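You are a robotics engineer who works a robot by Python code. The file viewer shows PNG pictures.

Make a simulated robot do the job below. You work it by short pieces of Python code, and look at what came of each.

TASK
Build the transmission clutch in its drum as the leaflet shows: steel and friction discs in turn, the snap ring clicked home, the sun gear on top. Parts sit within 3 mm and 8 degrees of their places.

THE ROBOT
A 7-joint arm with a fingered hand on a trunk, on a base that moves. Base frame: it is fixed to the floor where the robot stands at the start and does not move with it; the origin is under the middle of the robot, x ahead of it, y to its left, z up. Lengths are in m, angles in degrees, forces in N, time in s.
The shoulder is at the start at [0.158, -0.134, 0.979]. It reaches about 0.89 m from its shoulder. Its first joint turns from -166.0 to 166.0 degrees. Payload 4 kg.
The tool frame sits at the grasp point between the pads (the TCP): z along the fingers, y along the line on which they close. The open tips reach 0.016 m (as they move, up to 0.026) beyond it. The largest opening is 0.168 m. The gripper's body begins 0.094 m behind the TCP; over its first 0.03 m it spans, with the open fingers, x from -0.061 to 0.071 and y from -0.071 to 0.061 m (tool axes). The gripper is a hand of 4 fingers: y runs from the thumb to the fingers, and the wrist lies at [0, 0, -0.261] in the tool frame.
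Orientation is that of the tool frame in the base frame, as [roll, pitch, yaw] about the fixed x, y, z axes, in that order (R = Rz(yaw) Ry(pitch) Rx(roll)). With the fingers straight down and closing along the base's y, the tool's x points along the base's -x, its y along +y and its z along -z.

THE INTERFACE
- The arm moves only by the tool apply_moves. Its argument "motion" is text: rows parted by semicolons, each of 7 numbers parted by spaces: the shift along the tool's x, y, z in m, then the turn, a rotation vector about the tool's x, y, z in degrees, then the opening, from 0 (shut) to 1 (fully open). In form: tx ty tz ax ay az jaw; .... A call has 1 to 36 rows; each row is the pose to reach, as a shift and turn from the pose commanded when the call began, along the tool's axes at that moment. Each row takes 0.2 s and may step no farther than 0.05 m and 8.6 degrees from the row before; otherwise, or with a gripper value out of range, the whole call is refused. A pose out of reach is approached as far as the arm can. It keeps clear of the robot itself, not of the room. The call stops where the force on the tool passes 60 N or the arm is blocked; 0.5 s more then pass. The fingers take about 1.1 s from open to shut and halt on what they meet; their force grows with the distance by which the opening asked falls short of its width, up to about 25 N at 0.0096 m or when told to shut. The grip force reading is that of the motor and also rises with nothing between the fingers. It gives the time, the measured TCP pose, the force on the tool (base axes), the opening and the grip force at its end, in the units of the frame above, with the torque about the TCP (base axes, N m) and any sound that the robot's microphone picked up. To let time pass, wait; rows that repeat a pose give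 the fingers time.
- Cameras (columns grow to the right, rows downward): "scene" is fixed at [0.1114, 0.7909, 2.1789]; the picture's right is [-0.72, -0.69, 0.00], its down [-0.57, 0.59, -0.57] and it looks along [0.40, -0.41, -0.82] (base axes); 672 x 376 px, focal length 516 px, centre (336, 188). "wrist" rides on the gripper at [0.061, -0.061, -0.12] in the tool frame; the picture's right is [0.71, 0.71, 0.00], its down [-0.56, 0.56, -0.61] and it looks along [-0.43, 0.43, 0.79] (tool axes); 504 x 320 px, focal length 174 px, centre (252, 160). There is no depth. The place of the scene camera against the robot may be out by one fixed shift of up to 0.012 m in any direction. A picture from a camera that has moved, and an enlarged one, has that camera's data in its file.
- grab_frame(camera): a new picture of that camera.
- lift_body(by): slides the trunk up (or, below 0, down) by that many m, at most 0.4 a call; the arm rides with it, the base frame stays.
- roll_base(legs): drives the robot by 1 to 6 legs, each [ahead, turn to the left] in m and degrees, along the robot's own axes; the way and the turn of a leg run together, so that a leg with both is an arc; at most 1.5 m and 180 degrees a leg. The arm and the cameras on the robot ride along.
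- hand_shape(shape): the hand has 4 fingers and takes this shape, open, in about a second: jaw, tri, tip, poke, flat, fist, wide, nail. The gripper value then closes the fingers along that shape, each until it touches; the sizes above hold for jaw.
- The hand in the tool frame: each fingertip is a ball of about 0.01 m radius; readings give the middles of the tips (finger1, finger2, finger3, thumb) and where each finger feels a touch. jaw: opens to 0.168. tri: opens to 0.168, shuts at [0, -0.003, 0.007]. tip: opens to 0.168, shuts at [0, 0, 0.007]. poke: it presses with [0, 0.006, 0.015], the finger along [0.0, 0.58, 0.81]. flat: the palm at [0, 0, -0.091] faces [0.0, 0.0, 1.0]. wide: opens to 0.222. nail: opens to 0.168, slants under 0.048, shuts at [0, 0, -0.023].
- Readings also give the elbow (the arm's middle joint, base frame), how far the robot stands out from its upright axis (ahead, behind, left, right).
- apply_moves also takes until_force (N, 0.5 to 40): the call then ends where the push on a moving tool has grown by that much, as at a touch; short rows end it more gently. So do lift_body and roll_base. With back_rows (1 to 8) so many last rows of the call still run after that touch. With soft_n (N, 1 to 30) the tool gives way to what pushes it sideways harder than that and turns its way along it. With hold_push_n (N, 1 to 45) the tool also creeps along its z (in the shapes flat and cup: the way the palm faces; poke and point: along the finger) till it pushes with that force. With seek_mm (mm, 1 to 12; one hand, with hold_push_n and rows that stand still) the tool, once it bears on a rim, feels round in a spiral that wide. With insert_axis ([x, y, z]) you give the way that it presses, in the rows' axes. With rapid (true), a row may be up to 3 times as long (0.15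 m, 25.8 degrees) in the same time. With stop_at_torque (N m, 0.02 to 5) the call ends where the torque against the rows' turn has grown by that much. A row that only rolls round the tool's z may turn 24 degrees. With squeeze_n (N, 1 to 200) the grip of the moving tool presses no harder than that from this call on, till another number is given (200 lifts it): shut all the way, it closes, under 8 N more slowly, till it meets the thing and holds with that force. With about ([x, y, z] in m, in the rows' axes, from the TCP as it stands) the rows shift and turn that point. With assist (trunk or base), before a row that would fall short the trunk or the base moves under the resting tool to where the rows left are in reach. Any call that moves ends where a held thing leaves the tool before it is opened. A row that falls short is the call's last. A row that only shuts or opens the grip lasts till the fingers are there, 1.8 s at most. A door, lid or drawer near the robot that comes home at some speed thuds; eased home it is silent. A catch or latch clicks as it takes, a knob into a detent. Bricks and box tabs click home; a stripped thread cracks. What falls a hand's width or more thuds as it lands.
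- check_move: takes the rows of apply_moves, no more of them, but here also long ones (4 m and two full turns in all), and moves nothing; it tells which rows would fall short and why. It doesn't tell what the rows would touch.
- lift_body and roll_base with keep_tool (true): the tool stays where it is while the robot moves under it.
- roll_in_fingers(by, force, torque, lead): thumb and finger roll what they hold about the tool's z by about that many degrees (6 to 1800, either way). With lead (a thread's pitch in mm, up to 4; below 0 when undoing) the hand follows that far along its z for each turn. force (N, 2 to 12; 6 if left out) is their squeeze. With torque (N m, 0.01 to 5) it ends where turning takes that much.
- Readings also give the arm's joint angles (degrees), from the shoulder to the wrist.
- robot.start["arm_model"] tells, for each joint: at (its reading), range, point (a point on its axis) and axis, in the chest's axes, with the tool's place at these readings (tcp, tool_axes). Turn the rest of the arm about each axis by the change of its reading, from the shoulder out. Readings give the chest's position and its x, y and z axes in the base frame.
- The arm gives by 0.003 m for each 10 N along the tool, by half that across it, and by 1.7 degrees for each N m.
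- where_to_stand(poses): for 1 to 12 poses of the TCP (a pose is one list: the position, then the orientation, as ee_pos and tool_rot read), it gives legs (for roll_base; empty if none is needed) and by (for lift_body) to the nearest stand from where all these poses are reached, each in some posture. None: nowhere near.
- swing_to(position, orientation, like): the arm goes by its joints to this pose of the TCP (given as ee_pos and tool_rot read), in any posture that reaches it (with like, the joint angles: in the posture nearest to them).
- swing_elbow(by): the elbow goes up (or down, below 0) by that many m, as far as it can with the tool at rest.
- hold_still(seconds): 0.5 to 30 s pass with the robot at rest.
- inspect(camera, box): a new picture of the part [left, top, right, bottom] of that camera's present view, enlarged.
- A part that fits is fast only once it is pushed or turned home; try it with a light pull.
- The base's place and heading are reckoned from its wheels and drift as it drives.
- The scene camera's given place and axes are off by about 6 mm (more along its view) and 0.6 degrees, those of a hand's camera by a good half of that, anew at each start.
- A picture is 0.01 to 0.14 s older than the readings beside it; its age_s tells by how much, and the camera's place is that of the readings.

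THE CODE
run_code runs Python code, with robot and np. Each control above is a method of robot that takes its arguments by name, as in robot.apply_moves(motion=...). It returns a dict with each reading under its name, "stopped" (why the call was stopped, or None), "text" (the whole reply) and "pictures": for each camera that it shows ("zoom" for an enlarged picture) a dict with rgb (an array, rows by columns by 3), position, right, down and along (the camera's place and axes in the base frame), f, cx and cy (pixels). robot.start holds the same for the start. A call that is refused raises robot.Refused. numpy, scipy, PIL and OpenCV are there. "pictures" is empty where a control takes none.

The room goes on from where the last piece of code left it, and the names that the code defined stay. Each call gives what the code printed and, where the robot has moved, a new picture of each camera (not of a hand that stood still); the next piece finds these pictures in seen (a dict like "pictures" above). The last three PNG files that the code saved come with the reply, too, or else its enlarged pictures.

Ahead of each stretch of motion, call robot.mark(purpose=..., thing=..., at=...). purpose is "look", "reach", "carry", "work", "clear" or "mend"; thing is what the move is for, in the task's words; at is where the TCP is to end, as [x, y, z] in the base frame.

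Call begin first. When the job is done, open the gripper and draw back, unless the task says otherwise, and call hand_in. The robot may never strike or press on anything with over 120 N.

Request:
begin()

```text
The code runs in /workdir/runs/start0.
clock: 0.0
ee_pos: [0.463, -0.1933, 1.1223]
tool_rot: [-180.0, 0.1, 180.0]
wrist_force: [0.2, 0.0, -0.2]
ft_torque: [0.0, -0.02, 0.02]
gripper_width: 0.1679
grip_force: 0.0
shape: jaw
fingertips: [[0.0931, 0.0001, 0.0071], [0.0002, 0.0936, 0.007], [-0.093, 0.0005, 0.007], [0.0, -0.0923, 0.0079]]
joint angles: [54.0, -43.2, -1.2, 86.2, 0.0, 95.0, -100.7]
elbow: [0.1864, -0.1361, 1.3212]
trunk travel left (down, up): [-0.543, 0.047]
robot x, y, heading: [0.0017, -0.001, 0.2]
stands out: [0.569, 0.255, 0.267, 0.298]
chest position: [0.0001, 0.0002, 1.059]
chest axes: [[1.0, 0.0, 0.0], [0.0, 1.0, 0.0], [0.0, 0.0, 1.0]]
at 0 s; pictures: scene, wrist
```

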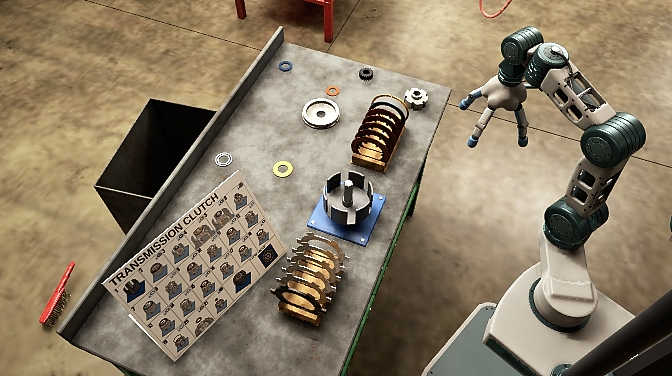

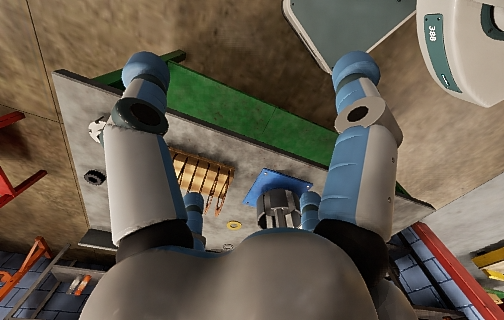

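```python
import numpy as np, cv2
from PIL import Image
print({k:v for k,v in robot.start.items() if k not in('pictures',)})
p=robot.start['pictures']['scene']; print({k:v for k,v in p.items() if k!='rgb'})
r=robot.inspect(camera='scene',box=[95,165,295,365])
z=r['pictures']['zoom']; print(z['rgb'].shape, {k:v for k,v in z.items() if k!='rgb'})
Image.fromarray(z['rgb']).save('a.png')
```

```text
{'stopped': None, 'text': 'clock: 0.0\nee_pos: [0.463, -0.1933, 1.1223]\ntool_rot: [-180.0, 0.1, 180.0]\nwrist_force: [0.2, 0.0, -0.2]\nft_torque: [0.0, -0.02, 0.02]\ngripper_width: 0.1679\ngrip_force: 0.0\nshape: jaw\nfingertips: [[0.0931, 0.0001, 0.0071], [0.0002, 0.0936, 0.007], [-0.093, 0.0005, 0.007], [0.0, -0.0923, 0.0079]]\njoint angles: [54.0, -43.2, -1.2, 86.2, 0.0, 95.0, -100.7]\nelbow: [0.1864, -0.1361, 1.3212]\ntrunk travel left (down, up): [-0.543, 0.047]\nrobot x, y, heading: [0.0017, -0.001, 0.2]\nstands out: [0.569, 0.255, 0.267, 0.298]\nchest position: [0.0001, 0.0002, 1.059]\nchest axes: [[1.0, 0.0, 0.0], [0.0, 1.0, 0.0], [0.0, 0.0, 1.0]]', 'clock': 0.0, 'ee_pos': [0.463, -0.1933, 1.1223], 'tool_rot': [-180.0, 0.1, 180.0], 'wrist_force': [0.2, 0.0, -0.2], 'ft_torque': [0.0, -0.02, 0.02], 'gripper_width': 0.1679, 'grip_force': 0.0, 'shape': 'jaw', 'fingertips': [[0.0931, 0.0001, 0.0071], [0.0002, 0.0936, 0.007], [-0.093, 0.0005, 0.007], [0.0, -0.0923, 0.0079]], 'joint angles': [54.0, -43.2, -1.2, 86.2, 0.0, 95.0, -100.7], 'elbow': [0.1864, -0.1361, 1.3212], 'trunk travel left (down, up)': [-0.543, 0.047], 'robot x, y, heading': [0.0017, -0.001, 0.2], 'stands out': [0.569, 0.255, 0.267, 0.298], 'chest position': [0.0001, 0.0002, 1.059], 'chest axes': [[1.0, 0.0, 0.0], [0.0, 1.0, 0.0], [0.0, 0.0, 1.0]], 'arm_model': {'at': [54.02, -43.25, -1.23, 86.23, -0.03, 95.0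, -100.74], 'range': [[-164.0, 164.0], [-135.0, 135.0], [-84.0, 118.0], [2.0, 147.0], [-84.0, 84.0], [-115.0, 115.0], [-172.0, 172.0]], 'point': [[0.06, 0.0, -0.1597], [0.1575, -0.1343, -0.0797], [0.1575, -0.1343, 0.0001], [0.1873, -0.14, 0.2631], [0.3912, -0.1788, 0.3173], [0.4645, -0.1927, 0.3238], [0.4645, -0.1927, 0.2538]], 'axis': [[0.0, 0.0, -1.0], [0.0, 0.0, -1.0], [0.1869, 0.9824, 0.0], [0.1869, 0.9824, 0.0], [0.0856, -0.0163, -0.9962], [0.1865, 0.9825, -0.0001], [0.0001, -0.0001, -1.0]], 'slides': [False, False, False, False, False, False, False], 'tcp': [0.4645, -0.1927, 0.0631], 'tool_axes': [[-1.0, 0.0, -0.0001], [0.0, 1.0, -0.0001], [0.0001, -0.0001, -1.0]]}}
{'position': array([0.1114, 0.7909, 2.1789]), 'right': array([-0.7204, -0.6936,  0.    ]), 'down': array([-0.5678,  0.5897, -0.5743]), 'along': array([ 0.3983, -0.4137, -0.8187]), 'f': 516.5, 'cx': 336.0, 'cy': 188.0, 'age_s': 0.068}
(376, 672, 3) {'position': array([0.1114, 0.7909, 2.1789]), 'right': array([-0.7204, -0.6936,  0.    ]), 'down': array([-0.5678,  0.5897, -0.5743]), 'along': array([ 0.3983, -0.4137, -0.8187]), 'f': 971.1, 'cx': 601.1, 'cy': 43.2, 'age_s': 0.068}
at 0 s; pictures: a.png
```

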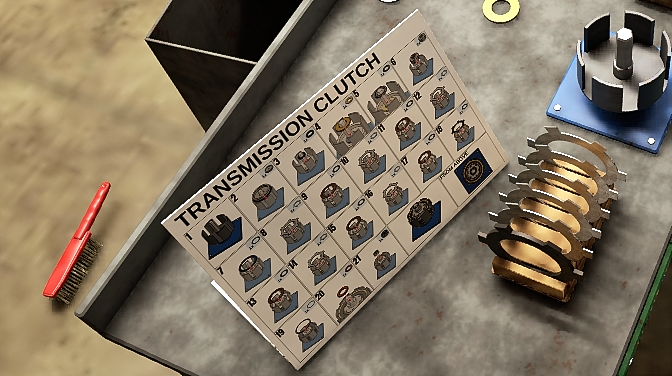

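```python
def mosaic(cam,x0,y0,x1,y1,S=6):
    W,H=(672,376) if cam=='scene' else (504,320)
    bw,bh=W/S,H/S
    base=None
    out=np.zeros((int((y1-y0)*S),int((x1-x0)*S),3),np.float32); wt=np.zeros(out.shape[:2],np.float32)
    f0,cx0,cy0=(516.5,336,188) if cam=='scene' else (174,252,160)
    xs=np.linspace(x0,x1-bw,max(1,int(np.ceil((x1-x0-bw)/(bw-4)))+1)); ys=np.linspace(y0,y1-bh,max(1,int(np.ceil((y1-y0-bh)/(bh-4)))+1))
    for y in ys:
        for x in xs:
            z=robot.inspect(camera=cam,box=[float(x),float(y),float(x+bw),float(y+bh)])['pictures']['zoom']
            s=z['f']/f0
            # zoom px u -> orig: (u-cx)/s+cx0
            k=S/s
            M=np.array([[k,0,(cx0-z['cx']/s-x0)*S+0.5*k-0.5],[0,k,(cy0-z['cy']/s-y0)*S+0.5*k-0.5]])
            w=cv2.warpAffine(np.ones(z['rgb'].shape[:2],np.float32),M,out.shape[1::-1])
            out+=cv2.warpAffine(z['rgb'].astype(np.float32),M,out.shape[1::-1]); wt+=w
    out=(out/np.maximum(wt,1e-3)[...,None]).clip(0,255).astype(np.uint8)
    return dict(rgb=out,position=z['position'],right=z['right'],down=z['down'],along=z['along'],f=f0*S,cx=(cx0-x0)*S,cy=(cy0-y0)*S)
M0=mosaic('scene',90,20,470,372)
print(M0['rgb'].shape)
Image.fromarray(M0['rgb']).save('m0.png')
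def z2m(u,v): return (((u-601.1)/971.1*516.5+336-90)*6,((v-43.2)/971.1*516.5+188-20)*6)
src=np.float32([z2m(162,220),z2m(417,9),z2m(510,163),z2m(298,370)])
Hh=cv2.getPerspectiveTransform(src,np.float32([[0,0],[2100,0],[2100,1500],[0,1500]]))
L=cv2.warpPerspective(M0['rgb'],Hh,(2100,1500),flags=cv2.INTER_CUBIC)
Image.fromarray(L).save('leaf.png')
```

```text
(2112, 2280, 3)
at 0 s; pictures: none, as the robot has not moved
```

View /workdir/runs/start0/leaf.png

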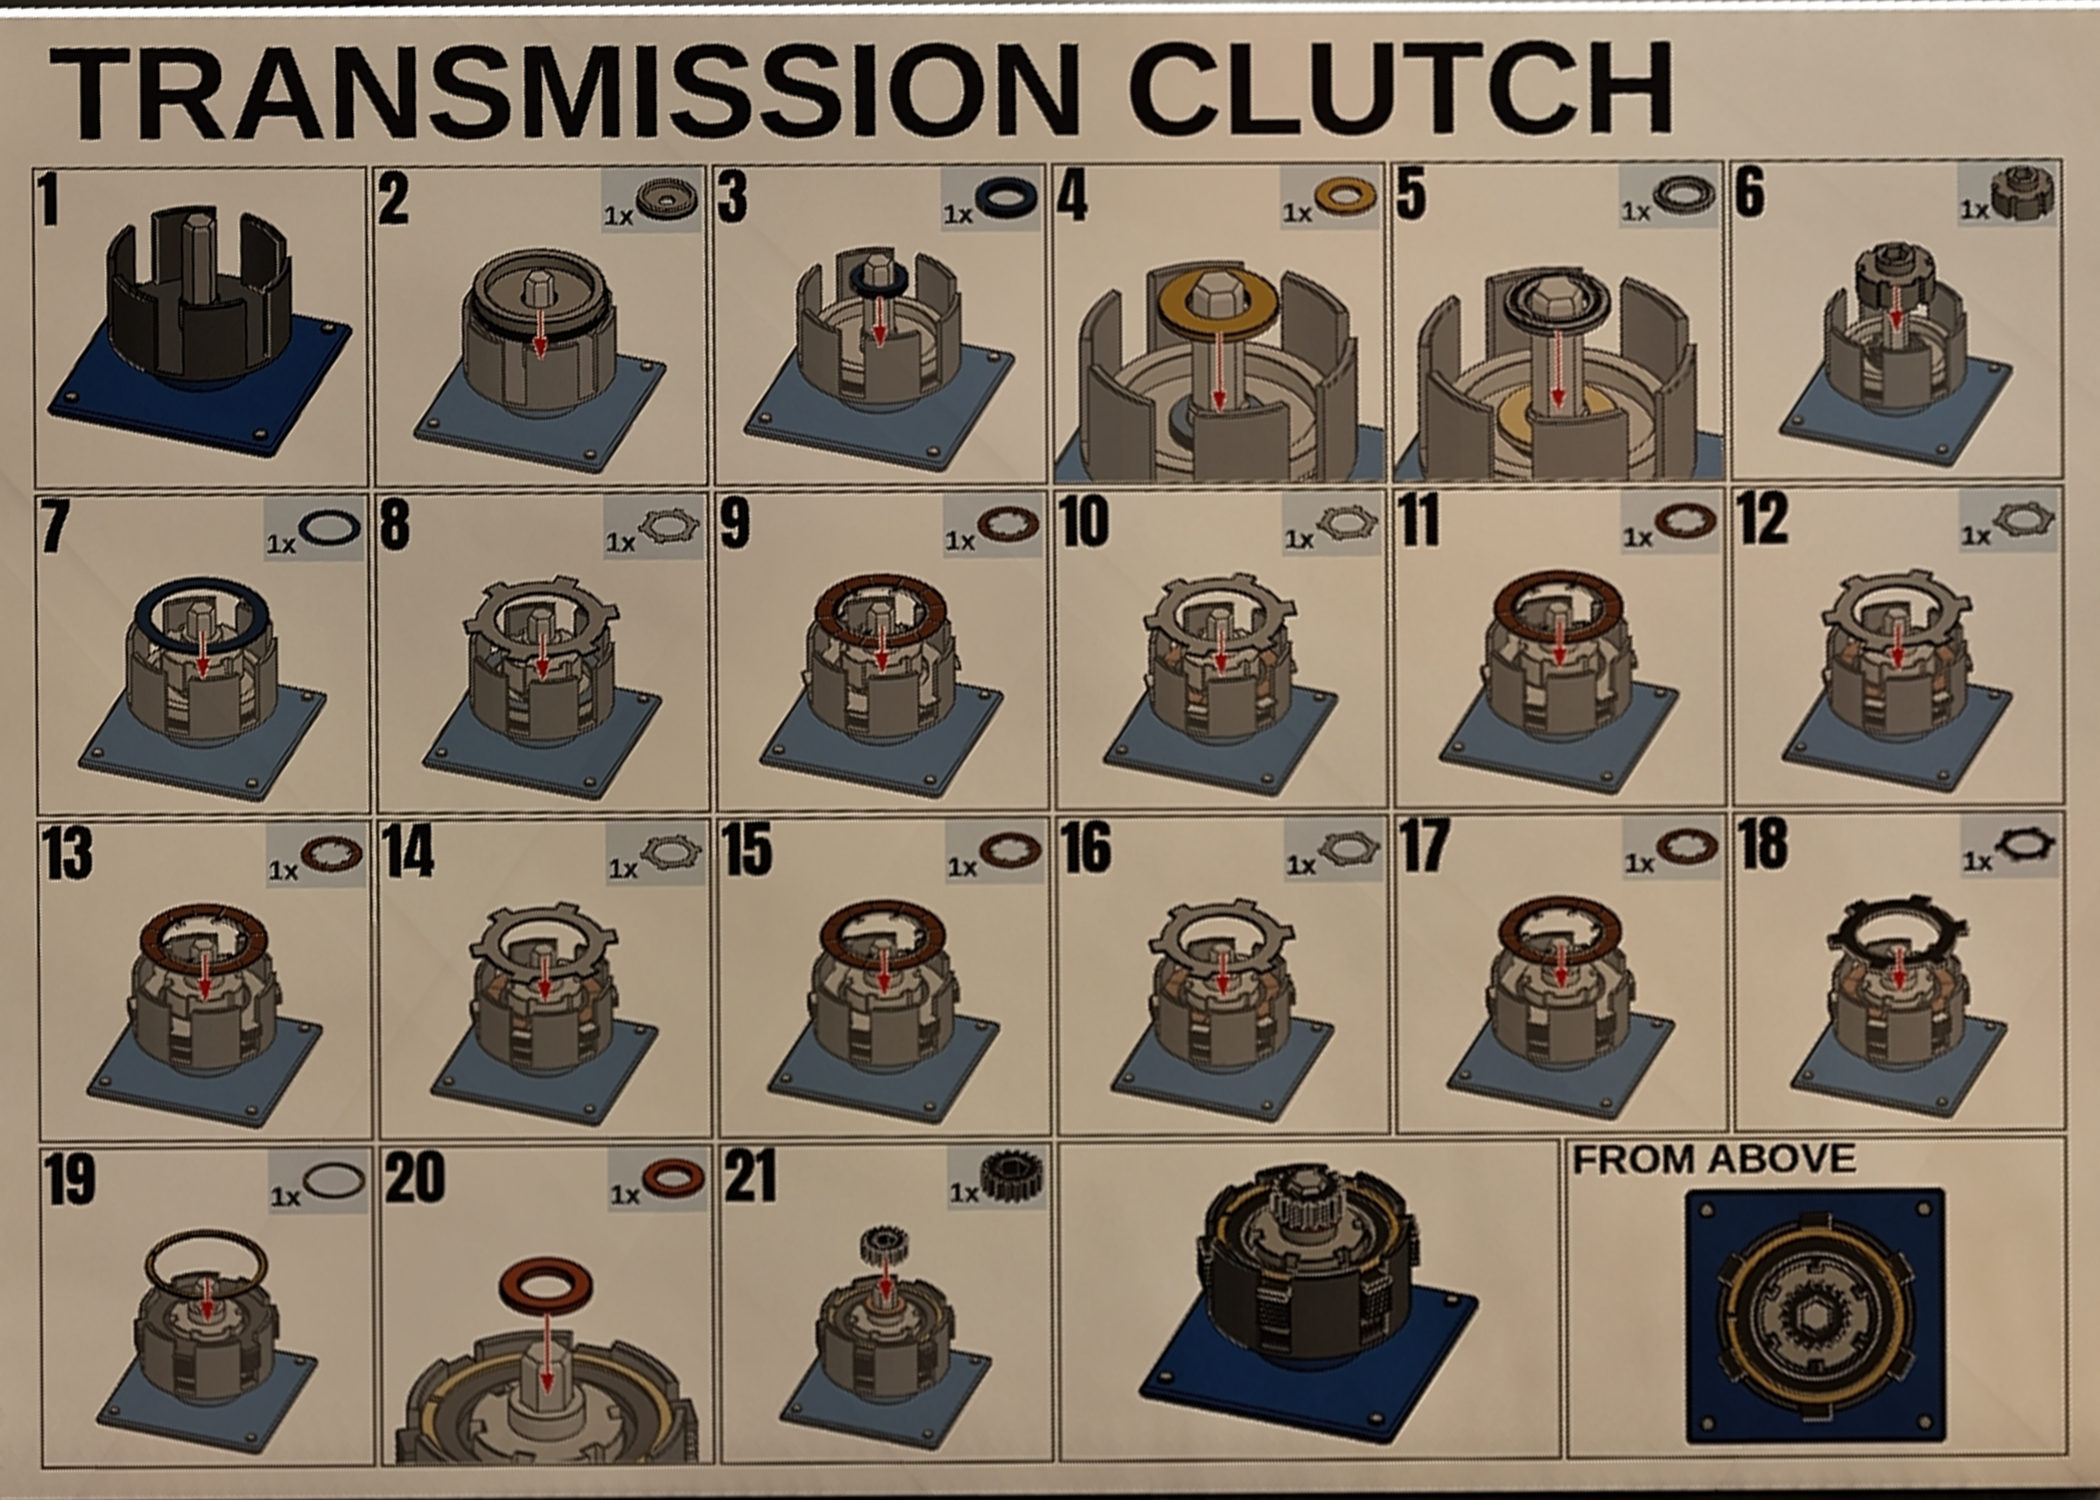

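View /workdir/runs/start0/m0.png

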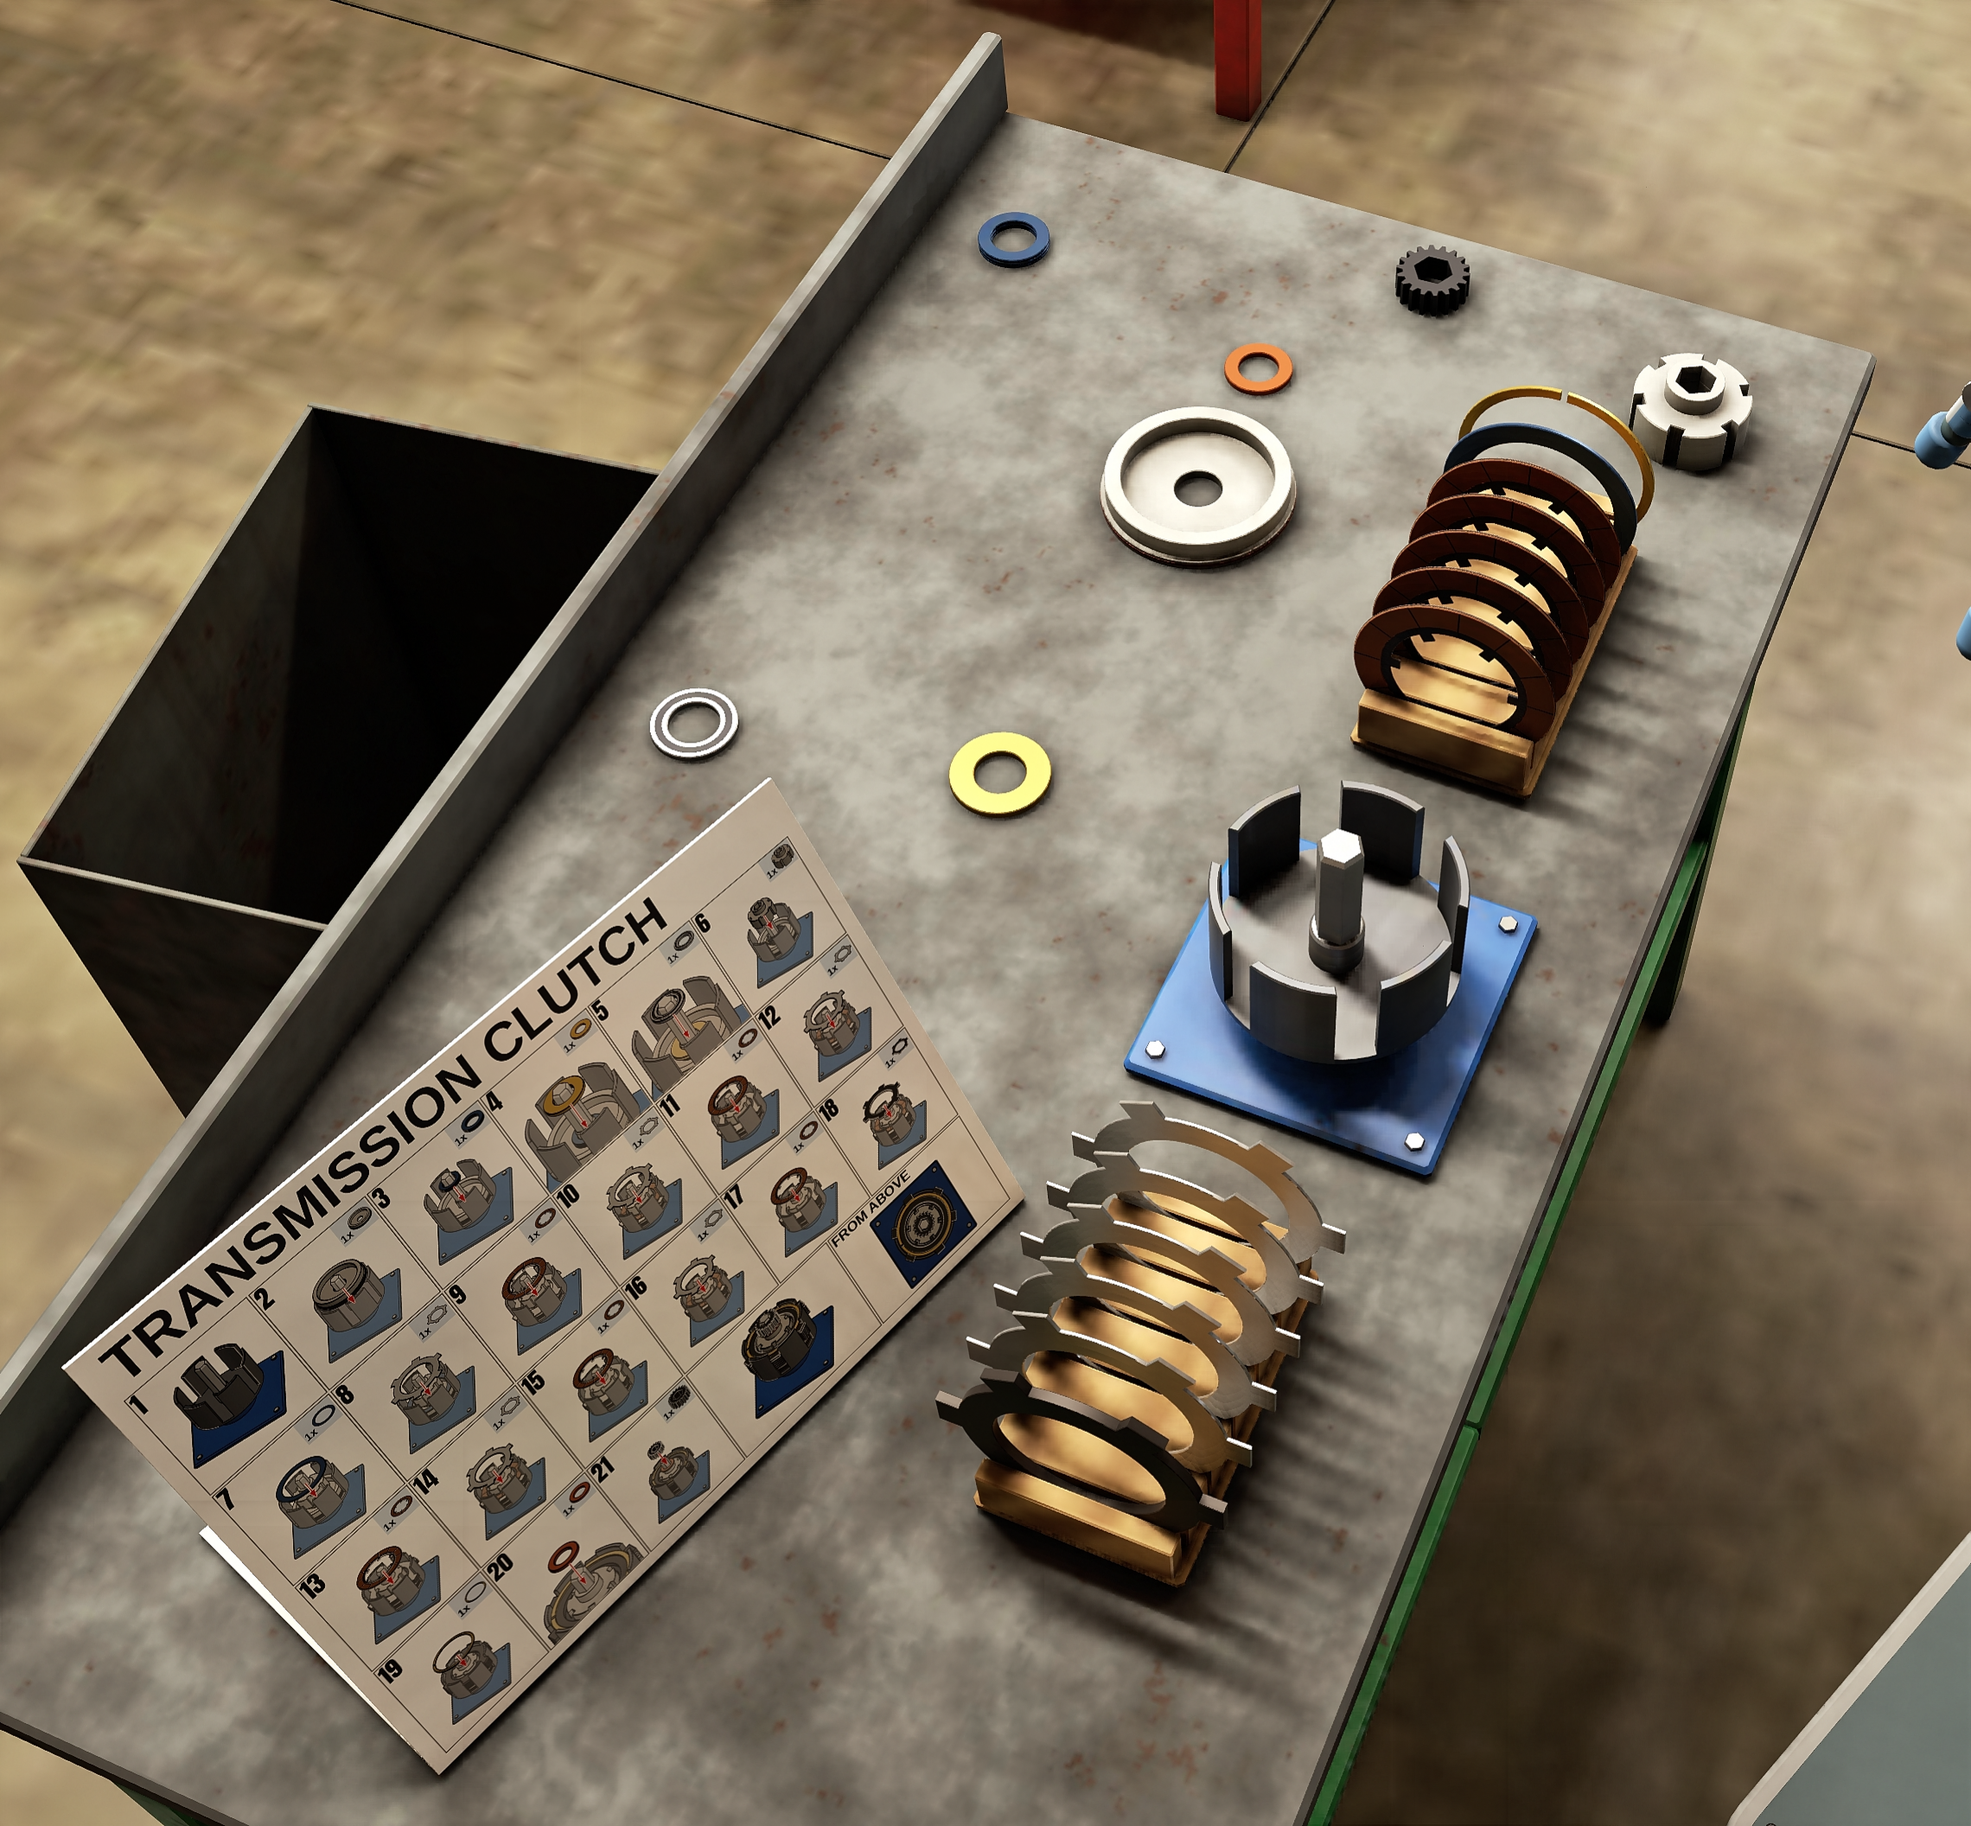

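```python
W0=mosaic('wrist',0,0,504,320,S=4)
print({k:v for k,v in W0.items() if k!='rgb'})
Image.fromarray(W0['rgb']).save('w0.png')
MH=mosaic('scene',440,10,660,200)
Image.fromarray(MH['rgb']).save('hand.png')
def crop(M,x0,y0,x1,y1,k=2,name='c.png',grid=50,gamma=1.0):
    im=M['rgb'][y0:y1,x0:x1]
    if gamma!=1: im=(255*(im/255.)**gamma).astype(np.uint8)
    im=cv2.resize(im,None,fx=k,fy=k,interpolation=cv2.INTER_CUBIC).copy()
    if grid:
        for x in range((x0//grid+1)*grid,x1,grid):
            cv2.line(im,(int((x-x0)*k),0),(int((x-x0)*k),8),(0,255,0),1); cv2.putText(im,str(x),(int((x-x0)*k)-15,20),0,0.4,(0,255,0),1)
        for y in range((y0//grid+1)*grid,y1,grid):
            cv2.line(im,(0,int((y-y0)*k)),(8,int((y-y0)*k)),(0,255,0),1); cv2.putText(im,str(y),(10,int((y-y0)*k)+4),0,0.4,(0,255,0),1)
    Image.fromarray(im).save(name); return im
crop(M0,1280,860,1800,1380,3,'drum.png',gamma=0.7)
crop(M0,1540,380,2060,940,3,'rack1.png',gamma=0.6)
crop(M0,1060,1250,1600,1860,3,'rack2.png',gamma=0.7);
```

```text
{'position': array([ 0.4042, -0.2549,  1.2412]), 'right': array([-7.077e-01,  7.065e-01, -3.000e-04]), 'down': array([0.5569, 0.558 , 0.6152]), 'along': array([ 0.4349,  0.4352, -0.7884]), 'f': 696, 'cx': 1008, 'cy': 640}
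at 0 s; pictures: drum.png, rack1.png, rack2.png
```

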